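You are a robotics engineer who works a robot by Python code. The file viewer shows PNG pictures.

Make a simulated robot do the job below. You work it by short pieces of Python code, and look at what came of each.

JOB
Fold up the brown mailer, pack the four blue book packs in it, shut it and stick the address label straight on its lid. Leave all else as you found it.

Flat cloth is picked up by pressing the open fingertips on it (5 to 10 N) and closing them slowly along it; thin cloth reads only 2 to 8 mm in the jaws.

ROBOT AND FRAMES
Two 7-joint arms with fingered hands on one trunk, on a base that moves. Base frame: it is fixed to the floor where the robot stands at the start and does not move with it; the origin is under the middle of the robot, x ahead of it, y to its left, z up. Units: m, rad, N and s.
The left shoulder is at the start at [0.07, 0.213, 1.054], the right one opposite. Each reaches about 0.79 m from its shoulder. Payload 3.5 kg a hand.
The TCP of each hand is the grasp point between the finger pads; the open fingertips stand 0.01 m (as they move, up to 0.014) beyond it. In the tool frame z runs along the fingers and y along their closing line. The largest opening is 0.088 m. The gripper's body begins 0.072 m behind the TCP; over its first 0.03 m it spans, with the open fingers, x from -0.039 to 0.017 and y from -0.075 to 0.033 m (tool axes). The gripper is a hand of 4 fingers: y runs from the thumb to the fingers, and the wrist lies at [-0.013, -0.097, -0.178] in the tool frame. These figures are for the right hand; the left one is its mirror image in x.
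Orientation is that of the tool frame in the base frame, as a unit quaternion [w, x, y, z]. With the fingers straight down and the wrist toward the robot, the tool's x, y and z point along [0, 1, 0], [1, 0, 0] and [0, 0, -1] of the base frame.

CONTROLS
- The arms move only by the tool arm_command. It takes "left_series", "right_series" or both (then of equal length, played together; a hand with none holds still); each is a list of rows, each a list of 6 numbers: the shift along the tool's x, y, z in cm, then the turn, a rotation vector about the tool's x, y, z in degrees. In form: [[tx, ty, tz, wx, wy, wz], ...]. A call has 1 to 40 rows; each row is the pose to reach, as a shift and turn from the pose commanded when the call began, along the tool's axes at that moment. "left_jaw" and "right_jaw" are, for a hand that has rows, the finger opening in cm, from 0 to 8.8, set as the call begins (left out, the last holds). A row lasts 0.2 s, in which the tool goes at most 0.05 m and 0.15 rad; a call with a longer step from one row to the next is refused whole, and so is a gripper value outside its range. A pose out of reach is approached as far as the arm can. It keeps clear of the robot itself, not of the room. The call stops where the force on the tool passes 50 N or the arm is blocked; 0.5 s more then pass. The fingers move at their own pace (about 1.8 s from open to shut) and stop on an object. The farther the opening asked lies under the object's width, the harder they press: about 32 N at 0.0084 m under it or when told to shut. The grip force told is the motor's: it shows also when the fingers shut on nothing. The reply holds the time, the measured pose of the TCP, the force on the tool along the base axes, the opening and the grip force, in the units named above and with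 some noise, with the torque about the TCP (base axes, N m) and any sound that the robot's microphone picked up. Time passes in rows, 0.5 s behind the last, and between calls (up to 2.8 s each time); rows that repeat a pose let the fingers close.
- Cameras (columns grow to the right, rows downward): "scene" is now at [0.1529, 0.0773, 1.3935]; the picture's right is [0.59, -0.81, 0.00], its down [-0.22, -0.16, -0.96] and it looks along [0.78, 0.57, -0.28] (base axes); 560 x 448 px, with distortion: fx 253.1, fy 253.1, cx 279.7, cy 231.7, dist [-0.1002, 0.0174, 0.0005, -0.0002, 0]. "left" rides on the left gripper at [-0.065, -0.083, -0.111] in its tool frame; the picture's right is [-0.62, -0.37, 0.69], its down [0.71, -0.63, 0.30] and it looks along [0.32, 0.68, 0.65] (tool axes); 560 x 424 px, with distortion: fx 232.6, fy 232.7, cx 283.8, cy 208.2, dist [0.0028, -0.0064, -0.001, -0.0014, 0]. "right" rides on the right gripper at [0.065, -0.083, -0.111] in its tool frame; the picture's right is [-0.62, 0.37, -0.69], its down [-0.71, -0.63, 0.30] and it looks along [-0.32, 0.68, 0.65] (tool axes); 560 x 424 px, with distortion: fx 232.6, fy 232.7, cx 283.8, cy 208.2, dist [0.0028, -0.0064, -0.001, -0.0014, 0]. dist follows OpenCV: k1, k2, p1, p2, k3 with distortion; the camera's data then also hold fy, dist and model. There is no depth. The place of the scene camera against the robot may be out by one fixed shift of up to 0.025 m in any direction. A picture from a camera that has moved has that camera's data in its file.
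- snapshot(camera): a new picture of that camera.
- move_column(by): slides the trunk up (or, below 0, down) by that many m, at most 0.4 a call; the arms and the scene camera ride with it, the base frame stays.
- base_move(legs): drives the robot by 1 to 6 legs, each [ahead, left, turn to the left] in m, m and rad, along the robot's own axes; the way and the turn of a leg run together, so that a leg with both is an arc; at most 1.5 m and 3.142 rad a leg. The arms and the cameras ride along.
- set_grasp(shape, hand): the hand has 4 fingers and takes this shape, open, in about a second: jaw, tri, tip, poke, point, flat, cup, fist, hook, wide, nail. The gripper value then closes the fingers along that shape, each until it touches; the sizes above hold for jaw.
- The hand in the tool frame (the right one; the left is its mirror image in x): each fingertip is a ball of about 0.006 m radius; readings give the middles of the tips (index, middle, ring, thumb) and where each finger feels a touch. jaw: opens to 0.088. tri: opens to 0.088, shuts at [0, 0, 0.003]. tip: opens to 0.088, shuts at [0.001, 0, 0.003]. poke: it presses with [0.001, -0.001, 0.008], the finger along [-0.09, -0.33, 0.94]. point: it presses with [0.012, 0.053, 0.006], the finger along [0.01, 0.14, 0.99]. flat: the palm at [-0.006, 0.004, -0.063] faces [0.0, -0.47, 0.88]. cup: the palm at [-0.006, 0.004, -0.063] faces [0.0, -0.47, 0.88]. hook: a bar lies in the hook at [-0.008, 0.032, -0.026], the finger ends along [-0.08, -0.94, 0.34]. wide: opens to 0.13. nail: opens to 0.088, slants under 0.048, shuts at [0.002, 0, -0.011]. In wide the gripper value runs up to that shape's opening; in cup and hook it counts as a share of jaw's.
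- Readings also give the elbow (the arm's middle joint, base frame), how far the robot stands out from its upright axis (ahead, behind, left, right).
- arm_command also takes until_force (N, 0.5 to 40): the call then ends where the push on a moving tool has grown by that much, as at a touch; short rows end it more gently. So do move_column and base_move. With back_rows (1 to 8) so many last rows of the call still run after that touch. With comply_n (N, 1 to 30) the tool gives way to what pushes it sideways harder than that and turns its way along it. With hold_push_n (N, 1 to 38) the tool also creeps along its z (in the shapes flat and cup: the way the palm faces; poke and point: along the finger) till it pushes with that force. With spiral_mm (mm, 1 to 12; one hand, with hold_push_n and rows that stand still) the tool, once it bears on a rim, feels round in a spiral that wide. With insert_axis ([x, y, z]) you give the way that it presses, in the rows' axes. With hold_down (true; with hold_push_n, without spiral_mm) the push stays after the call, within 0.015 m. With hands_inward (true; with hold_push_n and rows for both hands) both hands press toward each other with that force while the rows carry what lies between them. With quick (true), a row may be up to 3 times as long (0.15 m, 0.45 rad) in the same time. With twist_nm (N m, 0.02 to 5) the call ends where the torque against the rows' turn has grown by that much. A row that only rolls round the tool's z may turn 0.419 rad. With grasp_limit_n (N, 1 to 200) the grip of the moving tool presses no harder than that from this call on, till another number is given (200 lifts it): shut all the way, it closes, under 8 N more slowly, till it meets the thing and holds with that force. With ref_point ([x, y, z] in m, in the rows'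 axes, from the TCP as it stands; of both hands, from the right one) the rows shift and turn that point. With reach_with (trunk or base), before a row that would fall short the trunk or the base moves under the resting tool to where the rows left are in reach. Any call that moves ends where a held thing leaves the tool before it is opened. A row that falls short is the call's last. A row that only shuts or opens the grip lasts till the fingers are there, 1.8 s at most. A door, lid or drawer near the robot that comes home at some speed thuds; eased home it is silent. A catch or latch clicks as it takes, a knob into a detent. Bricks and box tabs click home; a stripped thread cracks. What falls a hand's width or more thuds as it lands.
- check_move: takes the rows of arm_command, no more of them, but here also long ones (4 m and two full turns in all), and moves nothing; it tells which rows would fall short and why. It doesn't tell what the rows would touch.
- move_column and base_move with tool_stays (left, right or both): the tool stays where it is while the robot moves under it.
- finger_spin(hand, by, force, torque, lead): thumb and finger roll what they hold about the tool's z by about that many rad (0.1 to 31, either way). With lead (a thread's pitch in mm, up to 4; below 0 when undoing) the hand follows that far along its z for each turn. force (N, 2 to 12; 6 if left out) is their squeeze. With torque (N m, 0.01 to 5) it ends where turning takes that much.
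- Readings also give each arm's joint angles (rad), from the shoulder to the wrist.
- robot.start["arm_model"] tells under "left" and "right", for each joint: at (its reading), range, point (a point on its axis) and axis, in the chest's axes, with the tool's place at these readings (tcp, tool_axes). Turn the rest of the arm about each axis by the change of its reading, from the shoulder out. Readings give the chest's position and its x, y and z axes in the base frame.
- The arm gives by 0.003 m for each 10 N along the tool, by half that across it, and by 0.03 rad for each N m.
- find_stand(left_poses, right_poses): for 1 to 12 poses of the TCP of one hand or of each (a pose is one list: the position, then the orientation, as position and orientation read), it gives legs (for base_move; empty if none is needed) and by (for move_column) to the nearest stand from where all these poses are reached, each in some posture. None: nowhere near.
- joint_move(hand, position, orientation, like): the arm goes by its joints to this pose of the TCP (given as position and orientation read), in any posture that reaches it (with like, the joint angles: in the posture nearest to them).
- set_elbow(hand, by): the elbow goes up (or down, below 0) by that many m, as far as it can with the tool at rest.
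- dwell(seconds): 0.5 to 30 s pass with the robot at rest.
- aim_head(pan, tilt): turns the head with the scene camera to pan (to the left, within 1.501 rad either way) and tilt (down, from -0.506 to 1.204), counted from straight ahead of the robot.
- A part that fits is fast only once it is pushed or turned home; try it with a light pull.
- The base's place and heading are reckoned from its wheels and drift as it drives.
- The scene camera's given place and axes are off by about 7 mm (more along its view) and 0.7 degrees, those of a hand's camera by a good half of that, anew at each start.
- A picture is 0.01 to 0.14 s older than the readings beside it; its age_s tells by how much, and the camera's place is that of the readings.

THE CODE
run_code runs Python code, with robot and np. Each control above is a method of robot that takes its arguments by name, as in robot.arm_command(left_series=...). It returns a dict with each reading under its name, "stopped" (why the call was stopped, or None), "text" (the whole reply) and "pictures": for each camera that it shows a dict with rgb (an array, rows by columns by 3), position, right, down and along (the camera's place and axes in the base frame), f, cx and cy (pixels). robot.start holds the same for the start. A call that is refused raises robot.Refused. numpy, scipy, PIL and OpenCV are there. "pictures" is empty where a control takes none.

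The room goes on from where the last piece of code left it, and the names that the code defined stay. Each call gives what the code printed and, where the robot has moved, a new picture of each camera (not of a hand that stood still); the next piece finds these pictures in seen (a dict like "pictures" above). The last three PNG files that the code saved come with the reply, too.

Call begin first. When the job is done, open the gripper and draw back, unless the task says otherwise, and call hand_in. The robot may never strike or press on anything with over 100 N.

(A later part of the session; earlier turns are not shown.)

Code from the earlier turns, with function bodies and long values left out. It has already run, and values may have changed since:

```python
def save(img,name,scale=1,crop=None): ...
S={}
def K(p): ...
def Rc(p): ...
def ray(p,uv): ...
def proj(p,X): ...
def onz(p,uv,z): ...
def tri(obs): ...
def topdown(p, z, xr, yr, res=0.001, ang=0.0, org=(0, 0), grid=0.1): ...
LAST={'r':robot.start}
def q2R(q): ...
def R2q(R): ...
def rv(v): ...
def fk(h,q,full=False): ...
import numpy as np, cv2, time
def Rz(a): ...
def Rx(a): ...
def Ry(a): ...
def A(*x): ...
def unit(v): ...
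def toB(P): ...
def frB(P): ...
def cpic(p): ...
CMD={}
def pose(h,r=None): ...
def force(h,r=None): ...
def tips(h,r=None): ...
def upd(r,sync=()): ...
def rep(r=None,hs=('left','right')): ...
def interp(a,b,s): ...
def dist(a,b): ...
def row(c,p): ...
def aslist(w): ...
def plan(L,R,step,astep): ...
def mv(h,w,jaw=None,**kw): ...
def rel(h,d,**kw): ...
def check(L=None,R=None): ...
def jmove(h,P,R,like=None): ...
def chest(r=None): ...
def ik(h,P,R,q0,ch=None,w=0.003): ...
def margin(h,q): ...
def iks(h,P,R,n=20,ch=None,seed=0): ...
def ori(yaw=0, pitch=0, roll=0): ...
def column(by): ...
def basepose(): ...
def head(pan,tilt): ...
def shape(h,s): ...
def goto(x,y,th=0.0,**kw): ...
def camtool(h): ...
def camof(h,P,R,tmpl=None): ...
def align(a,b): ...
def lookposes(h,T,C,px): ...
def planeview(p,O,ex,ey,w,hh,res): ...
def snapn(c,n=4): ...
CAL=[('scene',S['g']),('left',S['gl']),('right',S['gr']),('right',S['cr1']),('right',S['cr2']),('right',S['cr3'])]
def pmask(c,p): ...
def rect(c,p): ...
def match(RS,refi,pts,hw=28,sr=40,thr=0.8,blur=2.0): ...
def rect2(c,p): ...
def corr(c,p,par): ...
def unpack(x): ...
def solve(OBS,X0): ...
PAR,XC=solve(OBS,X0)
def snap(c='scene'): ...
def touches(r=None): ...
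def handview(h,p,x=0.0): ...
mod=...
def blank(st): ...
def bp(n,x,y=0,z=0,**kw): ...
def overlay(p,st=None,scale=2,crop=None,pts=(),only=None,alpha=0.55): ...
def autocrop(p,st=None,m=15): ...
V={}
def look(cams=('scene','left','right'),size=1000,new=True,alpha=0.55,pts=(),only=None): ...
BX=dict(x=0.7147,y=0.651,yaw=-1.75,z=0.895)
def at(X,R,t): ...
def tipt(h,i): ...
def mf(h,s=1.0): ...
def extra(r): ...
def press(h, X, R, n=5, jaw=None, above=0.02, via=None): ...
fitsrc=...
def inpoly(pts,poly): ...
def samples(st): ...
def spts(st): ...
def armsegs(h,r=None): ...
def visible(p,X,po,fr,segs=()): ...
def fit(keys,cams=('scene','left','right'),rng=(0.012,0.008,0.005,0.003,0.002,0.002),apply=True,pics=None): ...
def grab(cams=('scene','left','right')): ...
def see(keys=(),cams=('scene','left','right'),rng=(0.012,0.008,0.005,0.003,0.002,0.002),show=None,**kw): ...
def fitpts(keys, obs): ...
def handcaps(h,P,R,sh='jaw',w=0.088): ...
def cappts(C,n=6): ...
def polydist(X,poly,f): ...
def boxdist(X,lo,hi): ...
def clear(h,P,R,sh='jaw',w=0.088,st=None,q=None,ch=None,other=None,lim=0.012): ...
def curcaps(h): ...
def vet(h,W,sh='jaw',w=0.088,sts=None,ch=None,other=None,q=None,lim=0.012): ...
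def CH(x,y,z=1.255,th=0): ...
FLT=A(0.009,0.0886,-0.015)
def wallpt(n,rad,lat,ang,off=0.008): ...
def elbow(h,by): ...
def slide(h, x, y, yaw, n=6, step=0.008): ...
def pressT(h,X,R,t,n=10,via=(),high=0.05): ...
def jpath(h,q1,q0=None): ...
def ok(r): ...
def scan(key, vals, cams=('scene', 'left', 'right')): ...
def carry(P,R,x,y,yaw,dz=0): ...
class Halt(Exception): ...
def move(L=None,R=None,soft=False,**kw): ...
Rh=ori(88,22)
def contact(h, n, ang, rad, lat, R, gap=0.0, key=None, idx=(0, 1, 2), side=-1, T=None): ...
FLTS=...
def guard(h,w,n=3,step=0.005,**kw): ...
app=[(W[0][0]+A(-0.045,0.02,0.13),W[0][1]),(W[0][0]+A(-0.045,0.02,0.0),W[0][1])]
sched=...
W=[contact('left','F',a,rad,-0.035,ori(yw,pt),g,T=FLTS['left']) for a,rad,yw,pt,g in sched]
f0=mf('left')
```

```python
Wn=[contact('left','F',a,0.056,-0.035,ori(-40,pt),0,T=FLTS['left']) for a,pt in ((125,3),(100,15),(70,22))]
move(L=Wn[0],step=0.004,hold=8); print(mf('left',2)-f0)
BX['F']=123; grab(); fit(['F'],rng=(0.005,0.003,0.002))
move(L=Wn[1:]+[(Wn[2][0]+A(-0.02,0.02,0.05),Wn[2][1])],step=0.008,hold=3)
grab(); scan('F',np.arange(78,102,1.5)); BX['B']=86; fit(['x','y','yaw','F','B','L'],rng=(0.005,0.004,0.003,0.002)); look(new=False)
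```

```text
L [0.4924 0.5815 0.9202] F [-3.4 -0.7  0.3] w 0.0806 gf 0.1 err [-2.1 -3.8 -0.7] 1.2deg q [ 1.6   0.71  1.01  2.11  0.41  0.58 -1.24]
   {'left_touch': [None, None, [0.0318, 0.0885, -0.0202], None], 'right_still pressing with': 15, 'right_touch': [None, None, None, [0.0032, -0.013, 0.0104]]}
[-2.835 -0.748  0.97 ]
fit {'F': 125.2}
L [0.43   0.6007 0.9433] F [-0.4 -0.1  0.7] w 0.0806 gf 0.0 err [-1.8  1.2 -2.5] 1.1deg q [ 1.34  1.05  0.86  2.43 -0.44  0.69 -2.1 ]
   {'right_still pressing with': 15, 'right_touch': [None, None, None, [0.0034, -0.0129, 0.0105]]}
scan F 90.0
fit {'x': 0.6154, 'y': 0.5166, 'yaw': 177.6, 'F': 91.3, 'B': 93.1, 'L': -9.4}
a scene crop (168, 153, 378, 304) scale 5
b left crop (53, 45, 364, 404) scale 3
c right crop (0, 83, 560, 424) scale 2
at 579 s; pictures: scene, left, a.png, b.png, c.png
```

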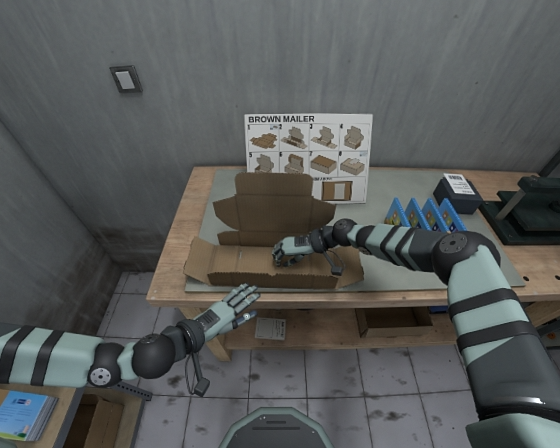

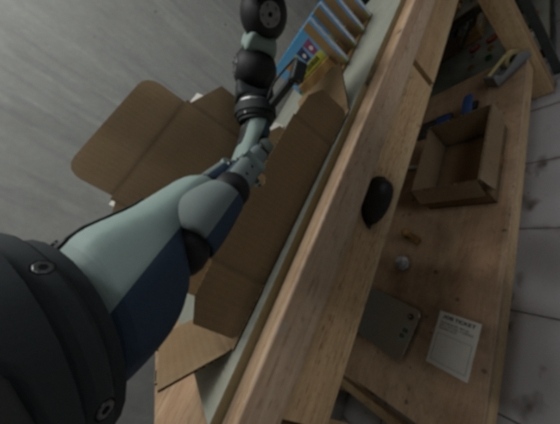

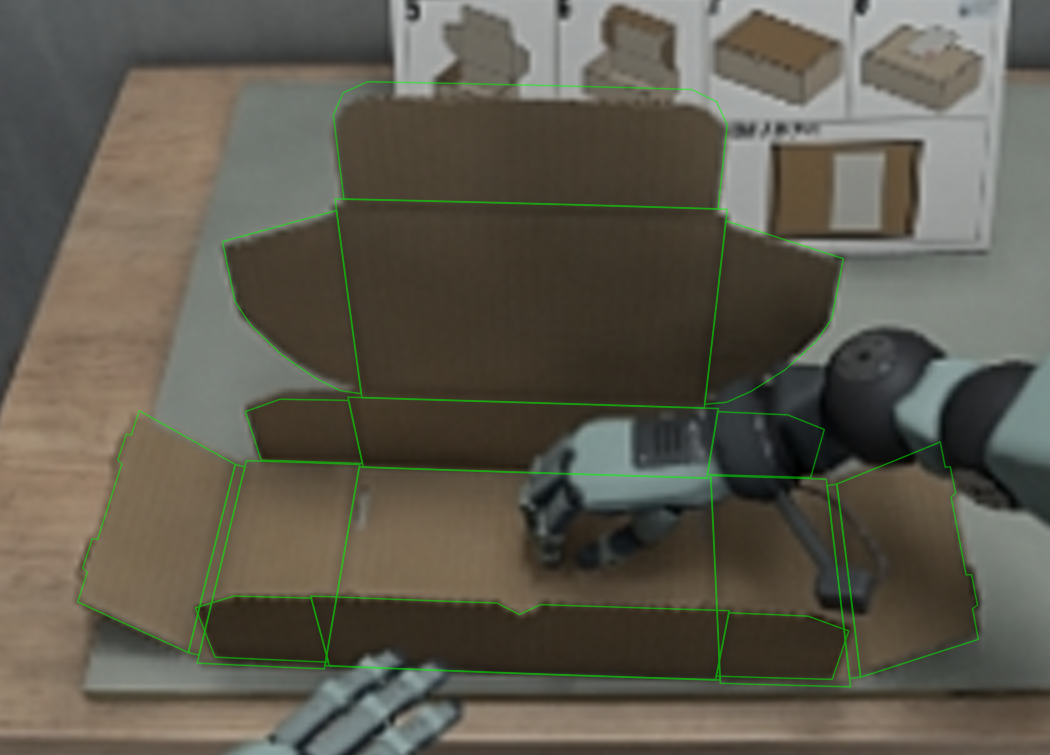

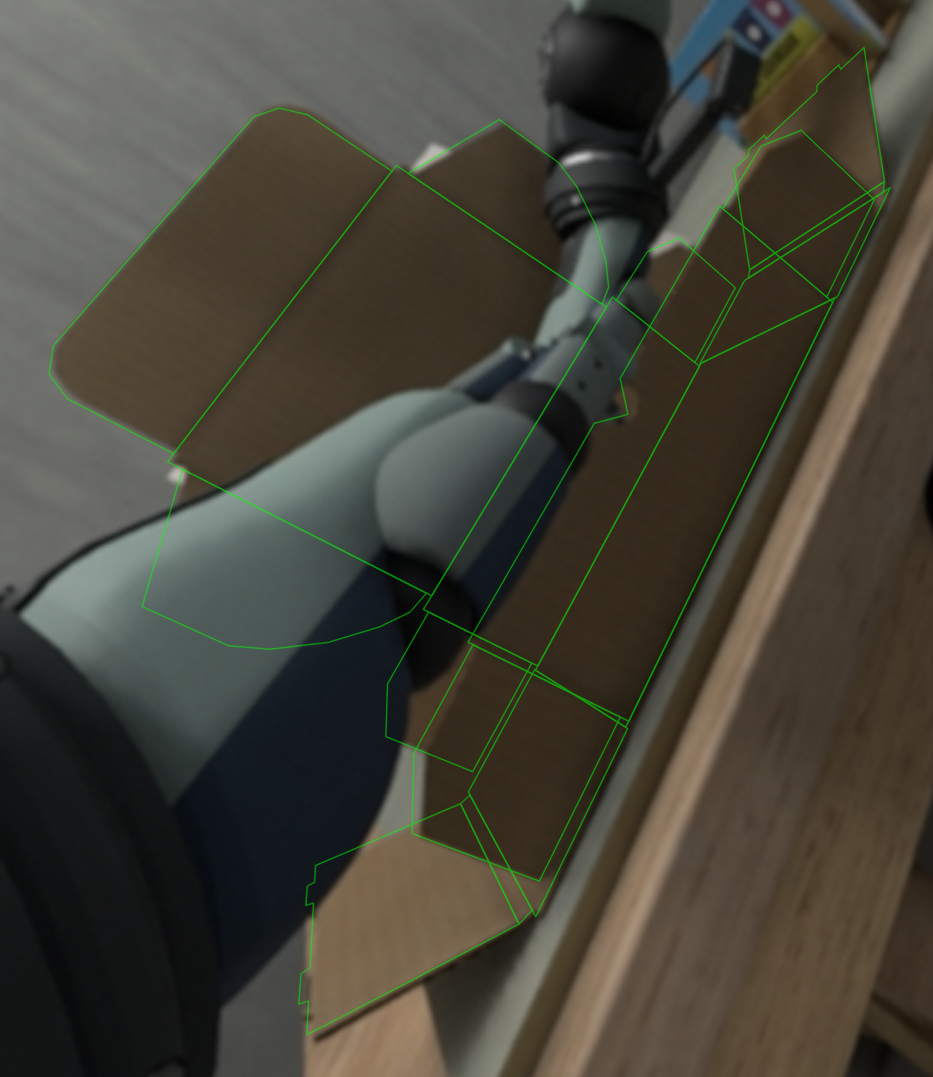

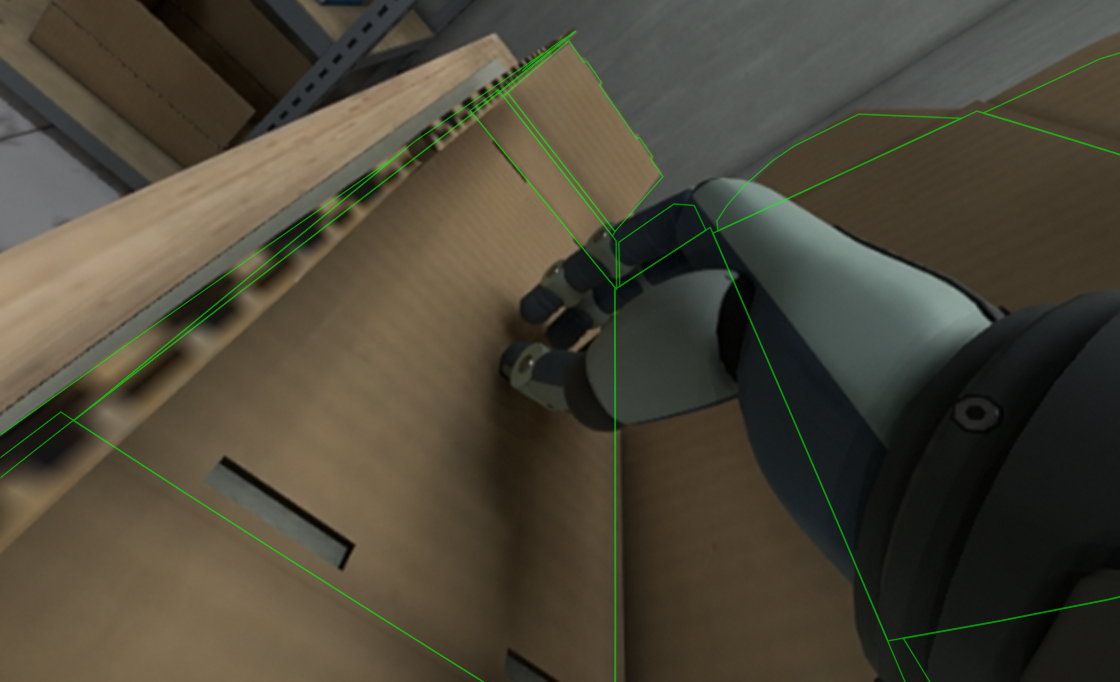

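```python
move(R=[(CMD['right'][0]+A(0,-0.005,0.05),CMD['right'][1]),(A(0.57,0.40,1.06),ori(80,15))],step=0.015)
move(L=[(A(0.48,0.68,1.0),ori(-50,12)),(A(0.52,0.70,1.05),ori(-50,0))])
goto(0.135,0.515,0); head(0,0.95)
BX.update(B=87,L=0); see(['x','y','yaw','F','B','L','Ia','Ib'],rng=(0.006,0.004,0.003,0.002))
SG={'Fb':1,'Bb':-1,'Fa':-1,'Ba':1}
def earplan(h,n,angs,rad=0.048,z=0.026,gap0=0.012):
    s=-1 if h=='left' else 1; W=[]
    for i,a in enumerate([angs[0]]+list(angs)):
        yw=(35+0.52*a) if n[0]=='F' else (120-0.45*a)
        W.append(contact(h,n,a,rad,SG[n]*z,ori(s*yw+BX['yaw']-180,-5),gap0 if i==0 else 0,T=FLTS[h]))
    return [(W[0][0]+A(0,0,0.085),W[0][1])]+W,[{n:a} for a in [angs[0]]*2+list(angs)]
Rh=ori(86,14); Xh=bp('floor',0.003,0.035)+A(0,0,0.011); oc=handcaps('right',Xh,Rh,'jaw',0.008)
print(clear('right',Xh,Rh,'jaw',0.008,lim=0.02))
for n in ('Fb','Bb'):
    W,sts=earplan('left',n,(0,30,60,90,123)); vet('left',W,'flat',sts=sts,other=oc,lim=0.015)
```

```text
R [0.5729 0.401  1.05  ] F [-0.4 -0.4  0. ] w 0.0075 gf 0.0 err [  2.9   1.  -10. ] 0.5deg q [ 2.12  0.67  0.54  1.71 -0.13 -0.56 -1.56]
L [0.5226 0.697  1.0493] F [ 0.7  0.  -0.7] w 0.0806 gf 0.1 err [ 2.6 -3.  -0.7] 1.1deg q [ 2.12  1.04  0.98  2.09  0.71 -0.08 -1.38]
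L [0.5969 0.6956 1.048 ] F [-1.   0.6 -0.3] w 0.0806 gf 0.1 err [0. 0. 0.] 0.0deg q [ 2.12  1.04  0.98  2.09  0.71 -0.08 -1.38]
R [0.6447 0.3998 1.0482] F [ 0.3  0.4 -0.1] w 0.0075 gf 0.1 err [0. 0. 0.] 0.0deg q [ 2.13  0.67  0.54  1.72 -0.13 -0.56 -1.56]
base [ 0.1382  0.5114 -0.0021] [0.548, 0.265, 0.53, 0.462]
fit {'x': 0.6142, 'y': 0.5157, 'yaw': 177.9, 'F': 92.6, 'B': 86.2, 'L': 0.6, 'Ia': 39.6, 'Ib': 43.2}
a scene crop (161, 144, 382, 301) scale 4
b left crop (90, 0, 448, 365) scale 3
c right crop (0, 82, 469, 424) scale 2
{'thT|floor': 0, 'thT|mat': 3, 'midT|floor': 4, 'idxT|floor': 4, 'rngT|floor': 6, 'midT|mat': 7}
0 [0.45  0.701 0.994] MISS 0.031 [ 1.7  1.3  1.3  2.5  1.   0.2 -1.1] m0.02 {}
1 [0.45  0.701 0.909] ok [ 1.4  1.3  1.2  2.5  0.6  0.6 -1.5] m0.03 {'rngT|Fb': 12}
2 [0.462 0.701 0.909] ok [ 1.4  1.3  1.2  2.4  0.6  0.6 -1.4] m0.07 {'rngT|Fb': 1, 'midT|Fb': 6}
3 [0.498 0.718 0.907] ok [ 1.5  1.3  1.2  2.3  0.6  0.3 -1.7] m0.26 {'midT|Fb': 1, 'rngT|Fb': 1, 'midT|Ob': 13}
4 [0.548 0.733 0.912] ok [ 1.5  1.2  1.2  2.   0.7 -0.1 -2. ] m0.54 {'midT|Fb': 1, 'rngT|Fb': 5, 'idxT|Fb': 13}
5 [0.581 0.717 0.912] ok [ 1.6  1.   1.2  1.8  0.8 -0.3 -2.2] m0.71 {'midT|Fb': 0, 'idxT|Fb': 8, 'rngT|Fb': 9}
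6 [0.603 0.692 0.912] ok [ 1.6  0.8  1.1  1.5  0.8 -0.5 -2.4] m0.56 {'midT|Fb': 0, 'idxT|Fb': 3, 'rngT|Fb': 13}
0 [0.76  0.729 0.994] MISS 0.013 [ 1.5  0.2  0.4  0.2 -0.  -1.6 -2.2] m0.18 {'idxT|Wb': 10}
1 [0.76  0.729 0.909] MISS 0.025 [ 1.4  0.2  0.4  0.2 -0.  -1.5 -2.3] m0.16 {'idxT|Bb': 13}
2 [0.748 0.729 0.909] MISS 0.016 [ 1.4  0.2  0.4  0.2  0.  -1.5 -2.3] m0.16 {'idxT|Bb': 1, 'midT|Bb': 12}
3 [0.707 0.738 0.911] ok [ 1.7  0.4  0.5  0.8  0.1 -1.2 -2.2] m0.76 {'idxT|Bb': 1, 'midT|Bb': 6}
4 [0.651 0.74  0.916] ok [ 1.9  0.6  0.5  1.4  0.2 -0.8 -2.1] m0.92 {'midT|Bb': 1, 'idxT|Bb': 3, 'rngT|Bb': 14}
5 [0.619 0.715 0.917] ok [ 1.9  0.7  0.5  1.6  0.2 -0.5 -1.9] m0.87 {'midT|Bb': 0, 'idxT|Bb': 8, 'rngT|Bb': 10}
6 [0.6   0.679 0.917] ok [ 1.9  0.7  0.6  1.8  0.2 -0.1 -1.6] m0.66 {'midT|Bb': 1, 'rngT|Bb': 4, 'idxT|Bb': 13}
at 588 s; pictures: scene, right, left, a.png, b.png, c.png
```

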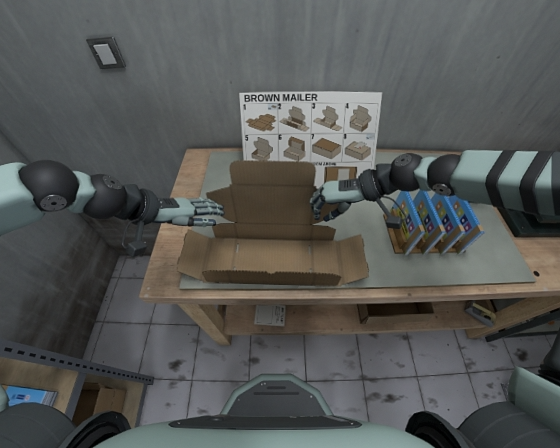

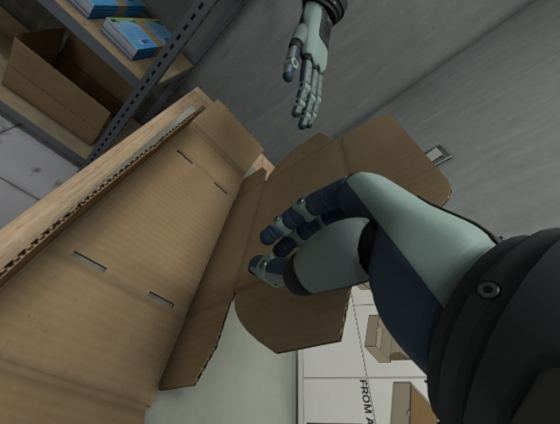

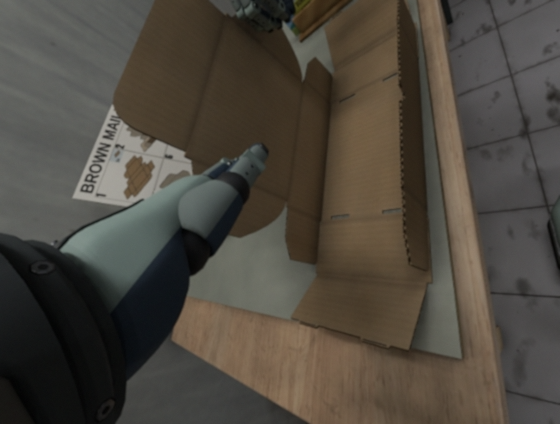

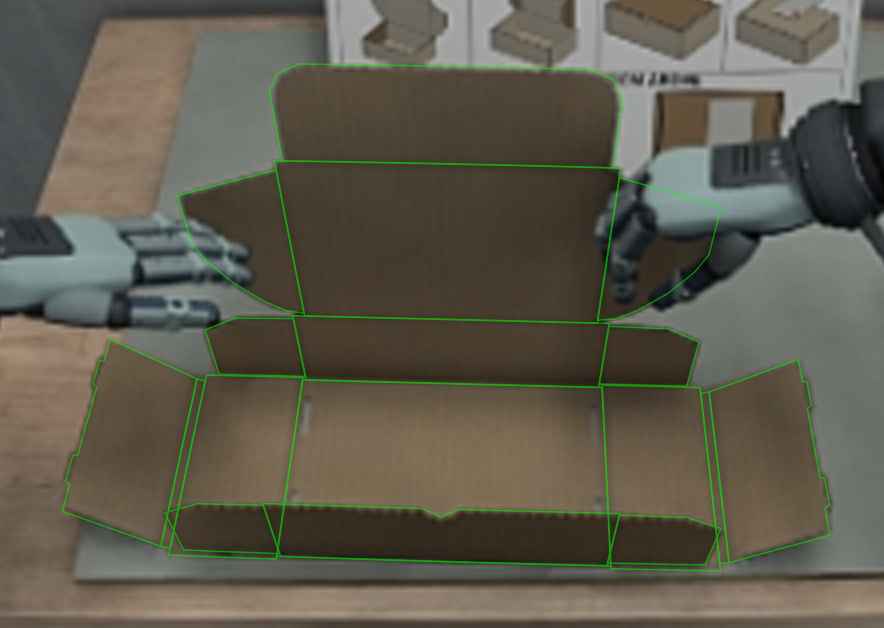

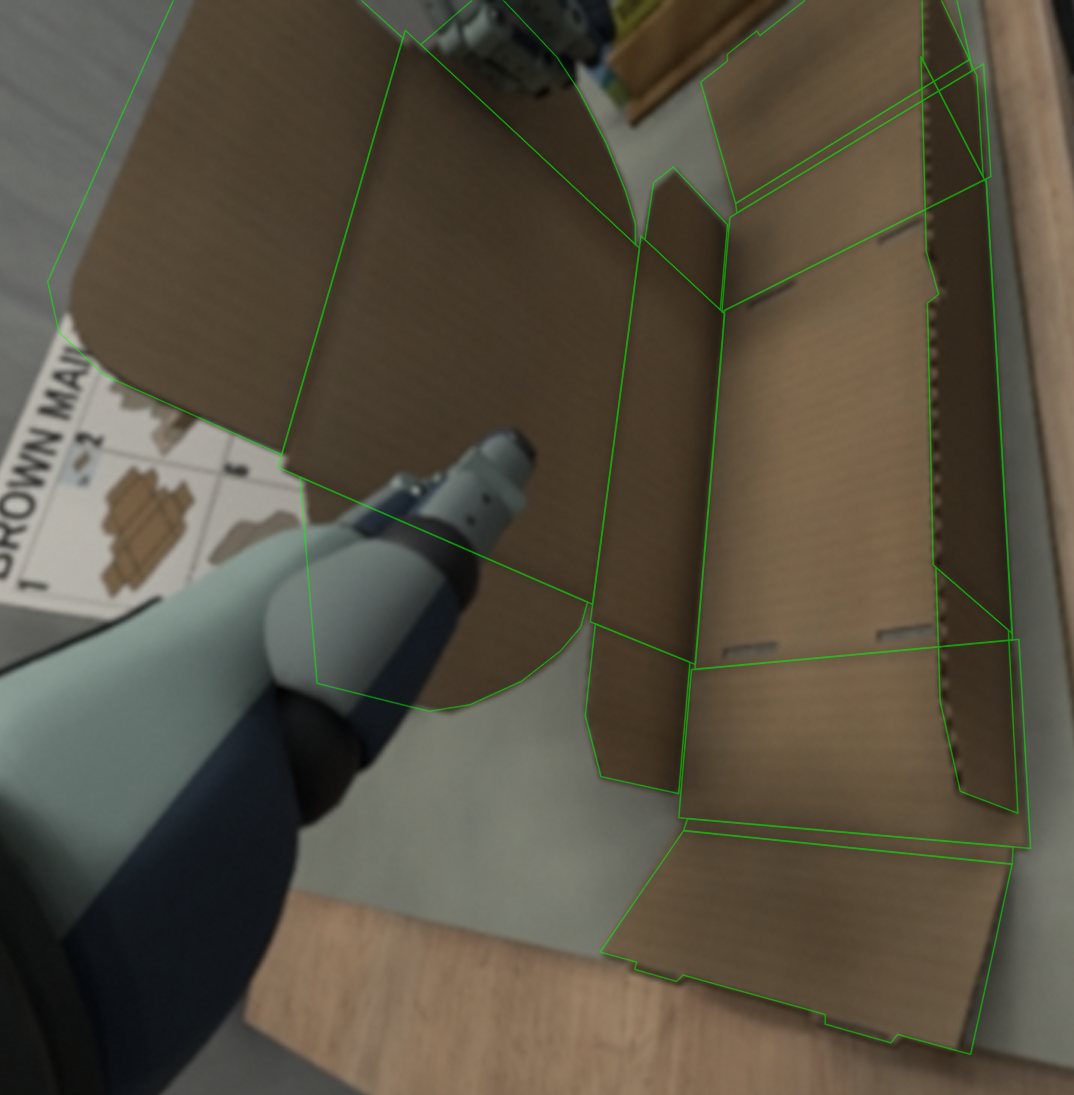

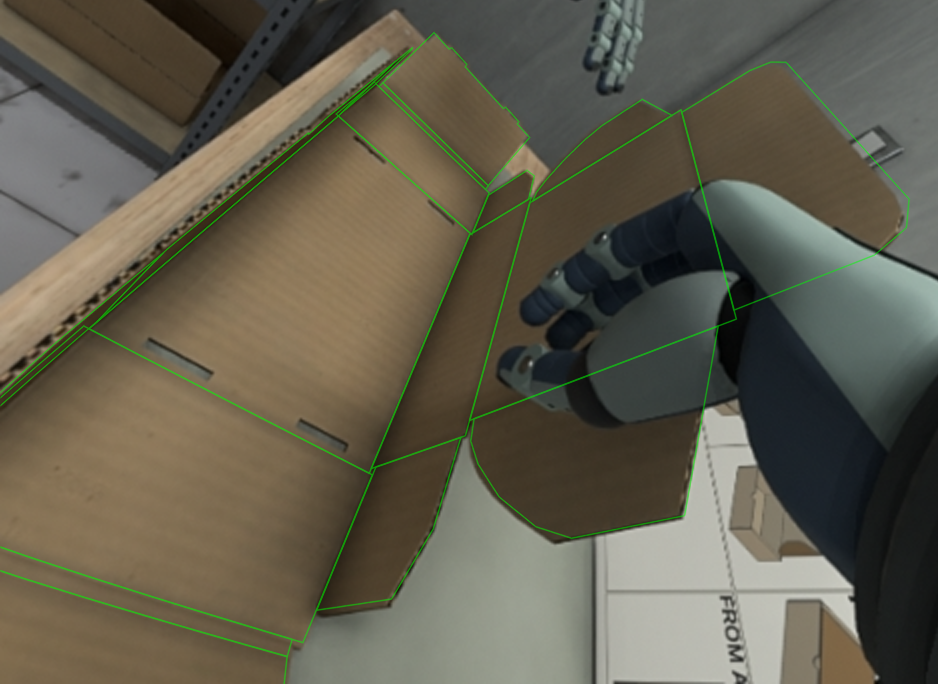

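```python
mod=mod.replace("[(0,-.093),(.048,-.093),(.06,-.087),(.066,-.075),(.066,.075),(.06,.087),(.048,.093),(0,.093)]","[(0,-.093),(.046,-.093),(.058,-.087),(.0635,-.075),(.0635,.075),(.058,.087),(.046,.093),(0,.093)]")
_V=V; exec(mod); V=_V; exec(fitsrc)
def earplan(h,n,angs,rad=0.048,z=0.026,gap0=0.012):
    s=-1 if h=='left' else 1; W=[]
    for i,a in enumerate([angs[0]]+list(angs)):
        yw=(56+0.36*a) if n[0]=='F' else (100-0.27*a)
        W.append(contact(h,n,a,rad,SG[n]*z,ori(s*yw+BX['yaw']-180,-3),gap0 if i==0 else 0,T=FLTS[h]))
    up=A(0,-s*0.03,0.075)
    return [(W[0][0]+up,W[0][1])]+W,[{n:a} for a in [angs[0]]*2+list(angs)]
for n in ('Fb','Bb'):
    W,sts=earplan('left',n,(0,30,60,90,123)); vet('left',W,'flat',sts=sts,other=oc,lim=0.015); check(L=W)
```

```text
0 [0.466 0.758 0.981] ok [ 2.1  1.6  0.9  2.4  0.9 -0.  -1.8] m0.11 {}
1 [0.466 0.728 0.906] ok [ 1.8  1.4  0.8  2.3  0.5  0.2 -1.9] m0.20 {'rngT|Fb': 12}
2 [0.478 0.728 0.906] ok [ 1.8  1.3  0.8  2.3  0.5  0.2 -1.9] m0.24 {'rngT|Fb': 1, 'midT|Fb': 12}
3 [0.515 0.736 0.904] ok [ 1.8  1.2  0.8  2.1  0.5 -0.1 -2. ] m0.43 {'rngT|Fb': 1, 'midT|Fb': 6, 'midT|Ob': 13}
4 [0.565 0.739 0.909] ok [ 1.8  1.   0.9  1.8  0.5 -0.3 -2.1] m0.68 {'midT|Fb': 1, 'rngT|Fb': 2}
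5 [0.591 0.719 0.908] ok [ 1.8  0.9  0.9  1.7  0.5 -0.5 -2.2] m0.77 {'midT|Fb': 0, 'rngT|Fb': 8, 'idxT|Fb': 10}
6 [0.605 0.691 0.909] ok [ 1.7  0.7  0.8  1.5  0.5 -0.6 -2.3] m0.66 {'midT|Fb': 0, 'idxT|Fb': 3, 'rngT|Fb': 13}
every row is in reach
left fingertips at the last pose, as now bent (base frame): [[0.262, 0.8, 0.926], [0.282, 0.796, 0.922], [0.3, 0.807, 0.925], [0.232, 0.826, 0.946]]
0 [0.735 0.772 0.981] ok [ 1.7  0.4  0.5  0.7  0.1 -1.3 -2.1] m0.62 {}
1 [0.735 0.742 0.906] ok [ 1.5  0.3  0.6  0.4  0.  -1.3 -2.1] m0.40 {'thT|Bb': 13, 'idxT|Bb': 13}
2 [0.723 0.742 0.907] ok [ 1.6  0.4  0.5  0.7  0.1 -1.2 -2.1] m0.62 {'idxT|Bb': 1}
3 [0.687 0.743 0.908] ok [ 1.7  0.5  0.5  1.1  0.1 -0.9 -2.1] m0.92 {'idxT|Bb': 1, 'midT|Bb': 11}
4 [0.655 0.731 0.91 ] ok [ 1.8  0.6  0.5  1.4  0.1 -0.7 -2. ] m1.03 {'idxT|Bb': 1, 'midT|Bb': 4}
5 [0.613 0.713 0.914] ok [ 1.9  0.7  0.5  1.7  0.2 -0.4 -1.9] m0.82 {'midT|Bb': 0, 'idxT|Bb': 7, 'rngT|Bb': 11}
6 [0.603 0.68  0.914] ok [ 1.9  0.7  0.6  1.8  0.2 -0.2 -1.7] m0.69 {'midT|Bb': 1, 'rngT|Bb': 4, 'idxT|Bb': 14}
every row is in reach
left fingertips at the last pose, as now bent (base frame): [[0.308, 0.807, 0.931], [0.328, 0.815, 0.927], [0.336, 0.834, 0.93], [0.269, 0.812, 0.951]]
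at 588 s; pictures: scene
```

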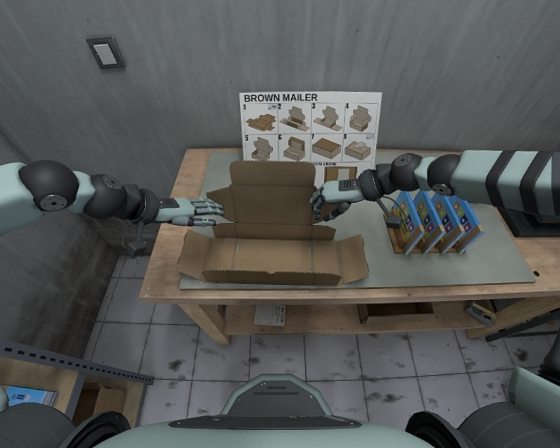

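```python
_move2=move
def move(L=None,R=None,sync=True,**kw):
    r=_move2(L=L,R=R,**kw)
    for h,w in (('left',L),('right',R)):
        if sync and w is not None and not r.get(h+'_touch') and np.linalg.norm(force(h))<2.5 and h+'_still pressing with' not in r:
            d=dist(CMD[h],pose(h))
            if d[0]>0.0015 or d[1]>0.012: CMD[h]=pose(h)
    return r
def doear(h,n,top=123,first=True,a0=0):
    angs=[a for a in (0,20,40,60,80,100) if a>=a0]+[top]
    W,sts=earplan(h,n,angs)
    mv(h,W[0],hold=1,quiet=True); guard(h,W[1],hold=1,quiet=True); f0=mf(h,0.6)
    for w_,a in zip(W[2:],angs):
        mv(h,w_,step=0.006,quiet=True); f=force(h)-f0; print(a,np.round(f,1),[i for i,t in enumerate(LAST['r'].get(h+'_touch') or []) if t],end='; ')
        assert np.linalg.norm(f)<8
    mv(h,CMD[h],hold=5,quiet=True); BX[n]=top; grab(); fit(['x','y','yaw',n,n[0]],rng=(0.008,0.005,0.003,0.002),apply=True)
    save(overlay(V['scene'],scale=5,crop=autocrop(V['scene'])),'held.png')
    Wb,_=earplan(h,n,(100,70)); s=1 if h=='left' else -1
    mv(h,Wb[2:]+[(Wb[-1][0]+A(0,s*0.02,0.07),Wb[-1][1])],step=0.008,hold=1,quiet=True)
    BX[n]=top-33; grab(); fit(['x','y','yaw',n,n[0]],rng=(0.008,0.005,0.003,0.002))
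press('right',bp('floor',0.008,0.035),Rh,n=12,jaw=0.8,via=[(A(0.60,0.42,1.03),Rh)])
move(L=[(A(0.62,0.76,1.04),ori(-75,-3))])
doear('left','Bb'); look(('scene','left'),new=False)
```

```text
STOPPED: stopped in row 5 (right hand): the force on the tool changed by as much as was asked; the commanded pose now lies on the row's line, as far along as the tool got
R [0.6072 0.4822 0.9087] F [ 0.4 -0.4  0.5] w 0.0074 gf 0.1 err [0. 0. 0.] 0.0deg q [ 1.74  0.42  0.56  1.62 -0.27 -0.32 -1.69]
R [0.6086 0.481  0.9077] F [-1.2 -4.2 11.5] w 0.0102 gf 0.1 err [0. 0. 0.] 0.0deg q [ 1.74  0.41  0.56  1.6  -0.27 -0.33 -1.69]
   {'right_still pressing with': 12, 'right_touch': [None, None, None, [0.0037, -0.0135, 0.0102]]}
L [0.62   0.758  1.0403] F [ 0.6 -0.2  0.1] w 0.0806 gf 0.0 err [-0.  -2.   0.3] 0.6deg q [ 2.12  0.98  0.86  1.73  0.73 -0.56 -1.96]
   {'right_still pressing with': 12, 'right_touch': [None, None, None, [0.0021, -0.0129, 0.0101]]}
0 [-0.1  0.3 -0.6] [0]; 20 [ 0.9 -0.2 -0.7] [0]; 40 [1.7 0.7 0.1] [0]; 60 [0.7 0.4 0.3] [0]; 80 [-0.6  1.7  1.2] [1]; 100 [-0.8  1.8 -0.4] [1]; 123 [-0.5  1.1 -0. ] [1]; fit {'x': 0.6135, 'y': 0.5166, 'yaw': 177.8, 'Bb': 123.0, 'B': 84.3}
fit {'x': 0.6133, 'y': 0.517, 'yaw': 177.8, 'Bb': 88.4, 'B': 83.9}
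a scene crop (161, 144, 381, 302) scale 4
b left crop (0, 0, 451, 306) scale 2
at 620 s; pictures: scene, right, left, held.png, a.png, b.png
```

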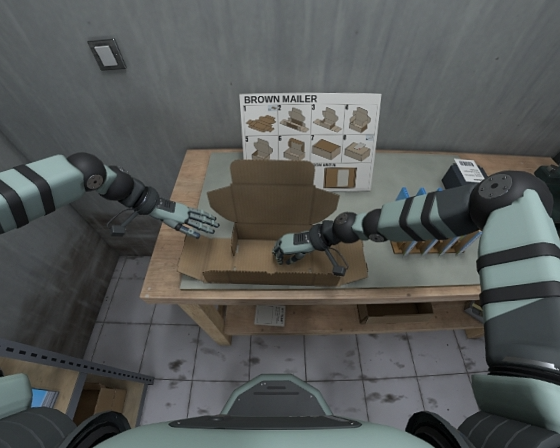

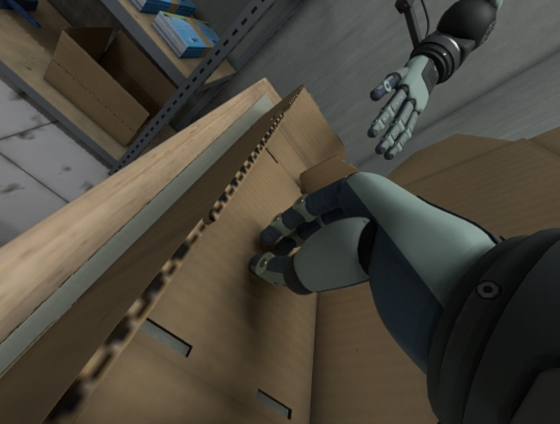

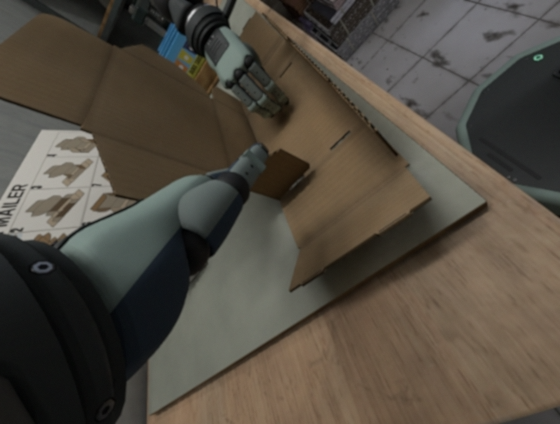

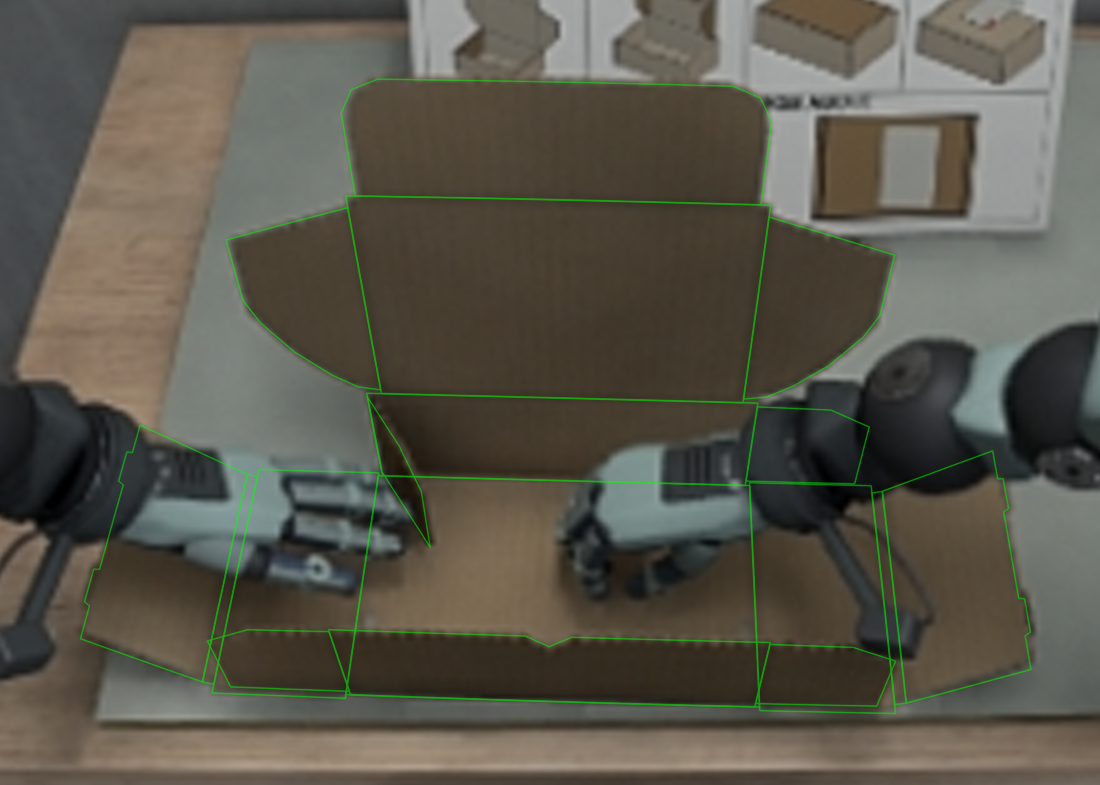

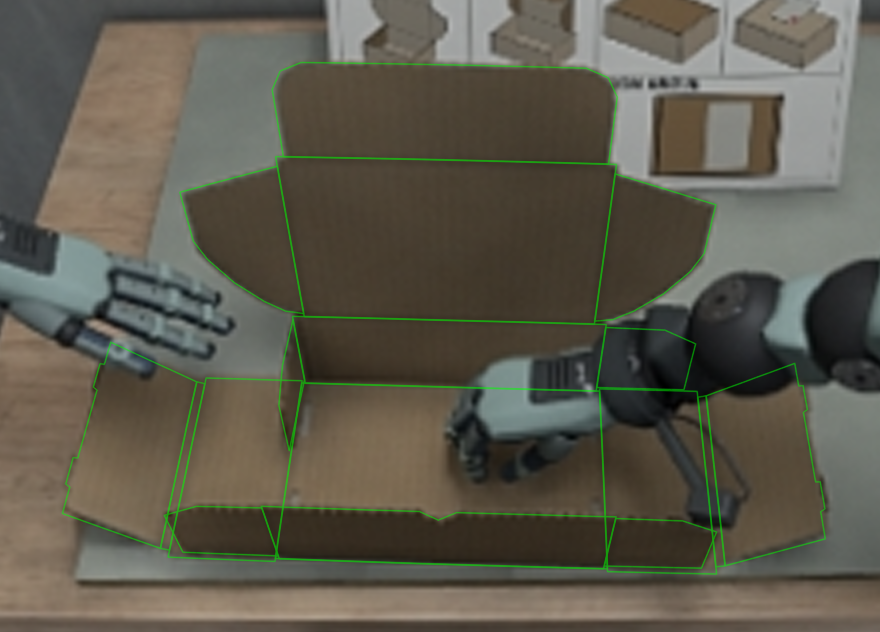

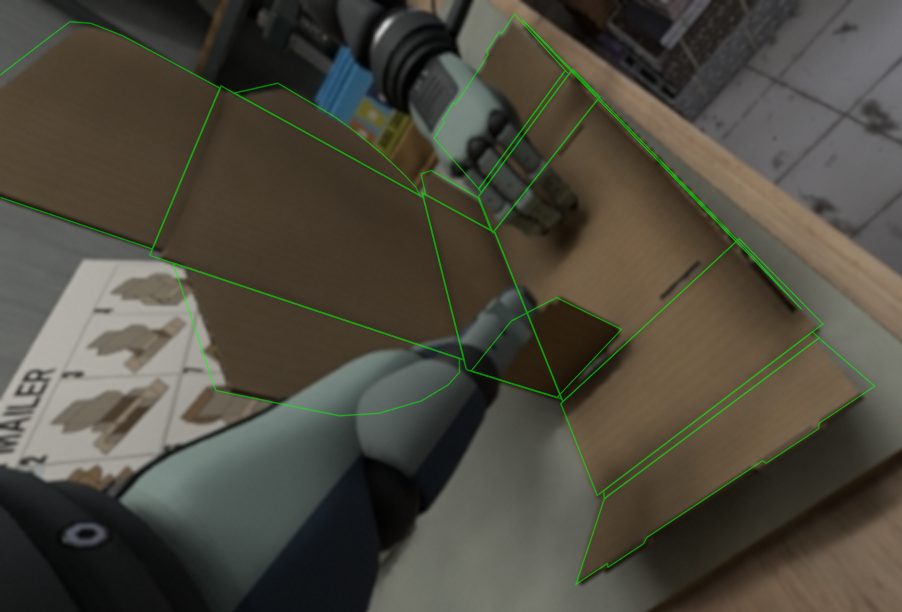

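```python
Wb,_=earplan('left','Bb',(75,100,126))
move(L=Wb[1],step=0.015,quiet=True); move(L=Wb[2:],step=0.006,hold=5,quiet=True)
move(L=[Wb[3],Wb[2],(Wb[2][0]+A(0,0.02,0.07),Wb[2][1])],step=0.008,quiet=True)
BX['Bb']=91
W,sts=earplan('left','Fb',(0,30,60,90,126)); vet('left',W,'flat',sts=sts,other=curcaps('right'),lim=0.015)
move(L=(A(0.52,0.77,1.0),ori(-65,-3)))
doear('left','Fb',126); fit(['Bb','Fb','B','F'],rng=(0.004,0.003,0.002)); look(('scene','left'),new=False)
```

```text
0 [0.466 0.76  0.981] ok [ 2.   1.6  1.   2.4  0.9 -0.  -1.8] m0.13 {}
1 [0.466 0.73  0.906] ok [ 1.7  1.4  0.9  2.3  0.5  0.2 -1.9] m0.22 {'rngT|Fb': 13}
2 [0.478 0.73  0.906] ok [ 1.7  1.3  0.9  2.3  0.5  0.2 -1.9] m0.26 {'rngT|Fb': 0, 'midT|Fb': 12}
3 [0.515 0.737 0.904] ok [ 1.7  1.2  0.9  2.1  0.5 -0.1 -2. ] m0.45 {'rngT|Fb': 1, 'midT|Fb': 6, 'midT|Ob': 13}
4 [0.565 0.74  0.909] ok [ 1.7  1.   0.9  1.8  0.6 -0.3 -2.2] m0.70 {'midT|Fb': 0, 'rngT|Fb': 2}
5 [0.59  0.72  0.908] ok [ 1.7  0.9  0.9  1.6  0.6 -0.5 -2.3] m0.73 {'midT|Fb': 0, 'rngT|Fb': 8, 'idxT|Fb': 10, 'rngT|Bb': 11}
6 [0.605 0.69  0.909] ok [ 1.7  0.7  0.9  1.5  0.6 -0.6 -2.4] m0.60 {'midT|Fb': 1, 'idxT|Fb': 2, 'rngT|Bb': 7, 'rngT|Fb': 14}
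L [0.5195 0.7722 1.0008] F [-0.5  0.1  0.2] w 0.0 gf 0.0 err [-0.5  2.2  0.8] 0.7deg q [ 2.08  1.39  0.93  2.17  0.84 -0.21 -1.9 ]
   {'right_still pressing with': 12, 'right_touch': [None, None, None, [0.0035, -0.0137, 0.0099]]}
0 [ 0.1 -0.7  0.5] []; 20 [-1.9 -0.3 -0.8] [2]; 40 [-1.2  0.2  0.4] [2]; 60 [-1.3  1.5  0.1] [1]; 80 [-1.1  1.2  1. ] [1]; 100 [-0.7  0.9 -1.4] [1]; 126 [0.7 1.7 0.8] [1]; fit {'x': 0.6145, 'y': 0.517, 'yaw': 177.5, 'Fb': 129.3, 'F': 87.9}
fit {'x': 0.6146, 'y': 0.5163, 'yaw': 177.7, 'Fb': 92.5, 'F': 87.1}
fit {'Bb': 91.2, 'Fb': 92.4, 'B': 83.6, 'F': 87.1}
a scene crop (161, 141, 382, 300) scale 4
b left crop (0, 30, 357, 334) scale 3
at 651 s; pictures: scene, left, held.png, a.png, b.png
```

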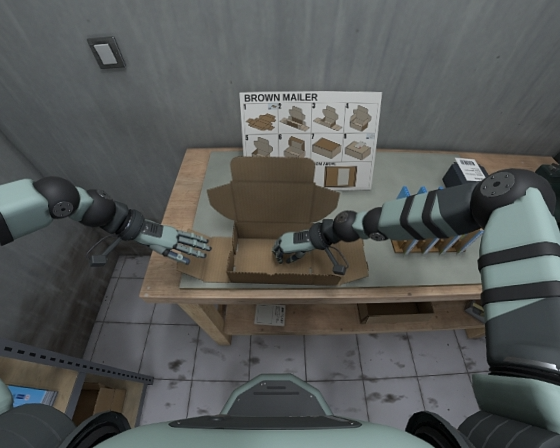

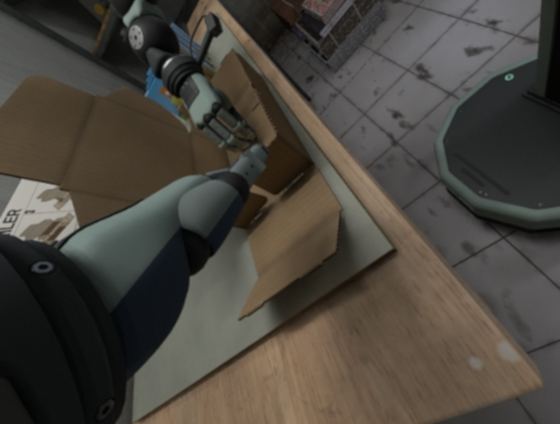

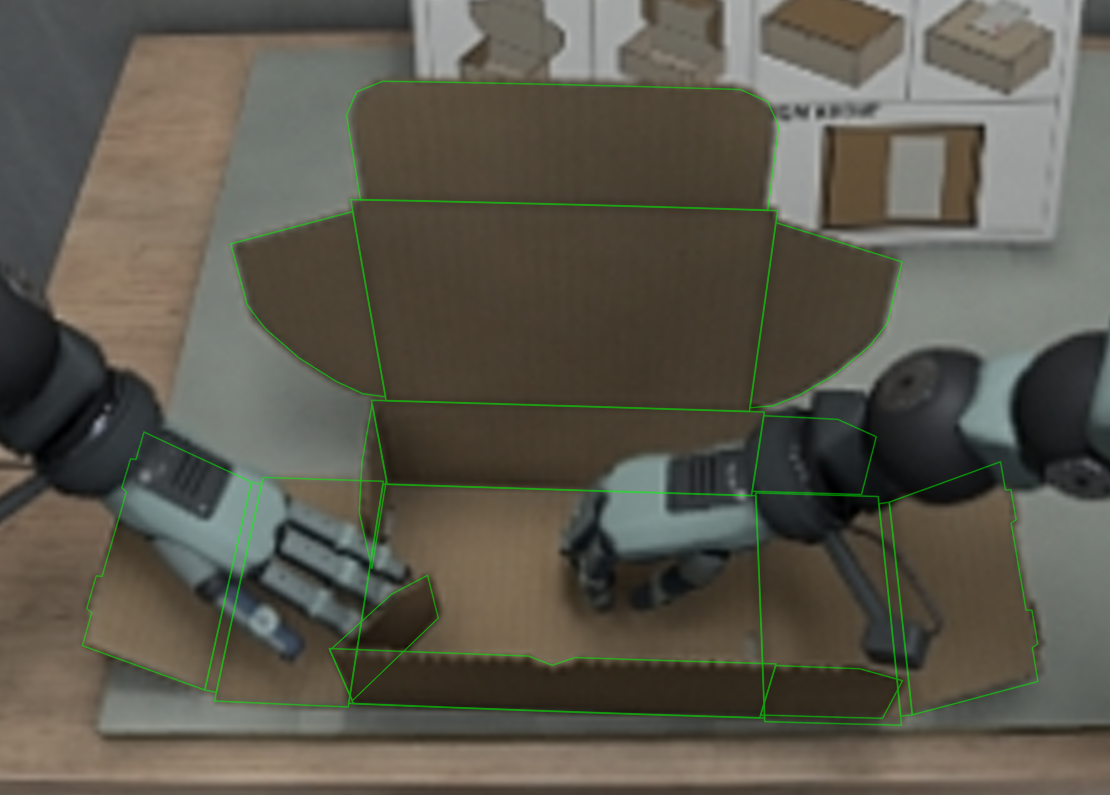

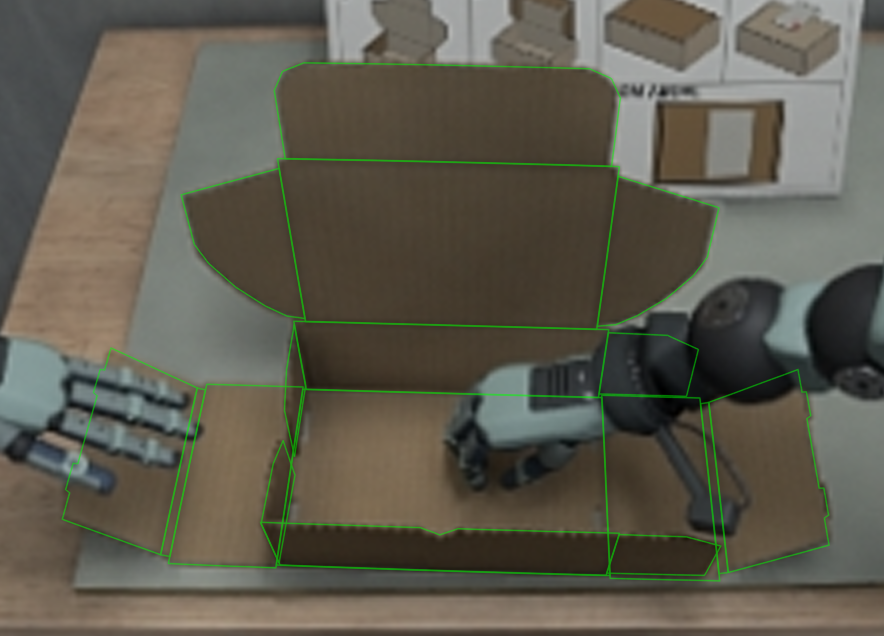

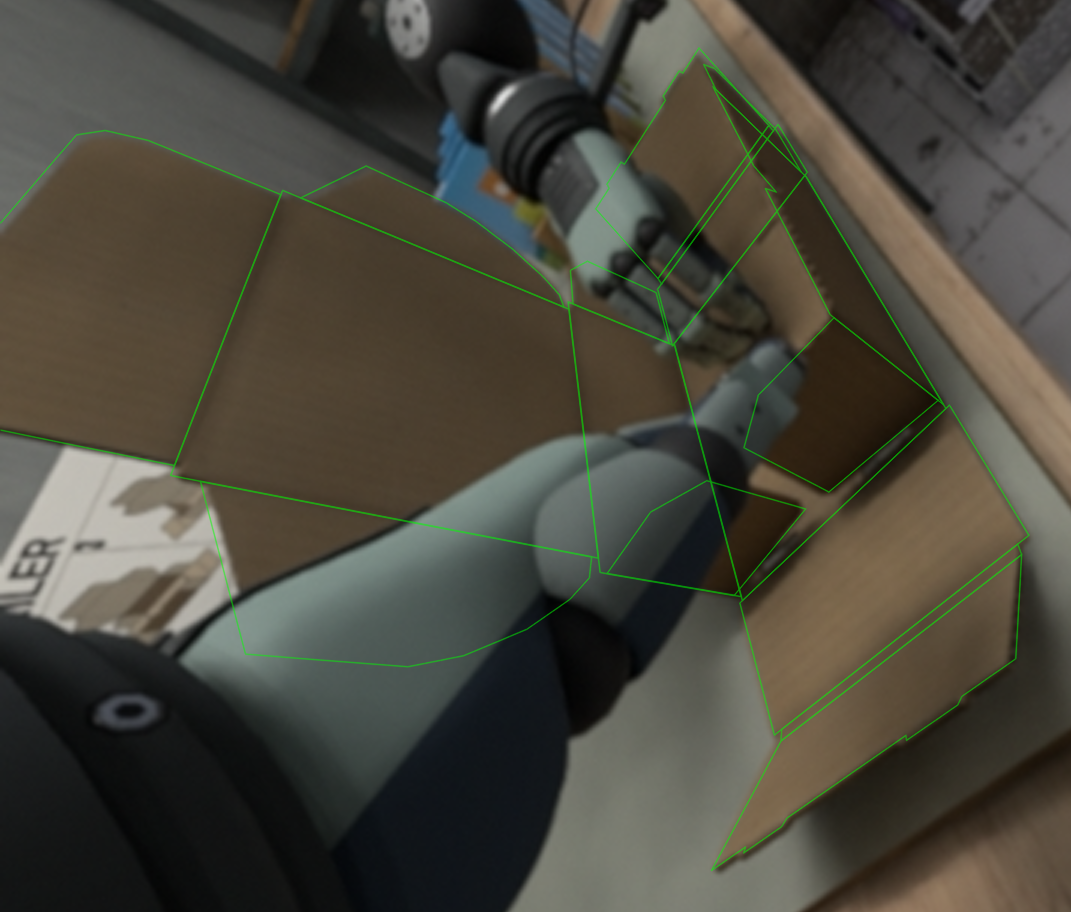

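```python
g0=corr('scene',S['g'],PAR); g1=corr('right',S['gr'],PAR); g2=corr(*CAL[19],PAR); r2=corr('right',S['r2'],PAR)
save(g1['rgb'],'a.png',4,(0,255,260,424)); save(g2['rgb'],'b.png',8,(345,195,470,290))
save(topdown(g2,0.893,(0.5,1.1),(-0.35,0.3),0.0008,grid=0.05),'c.png')
```

```text
at 651 s; pictures: a.png, b.png, c.png
```

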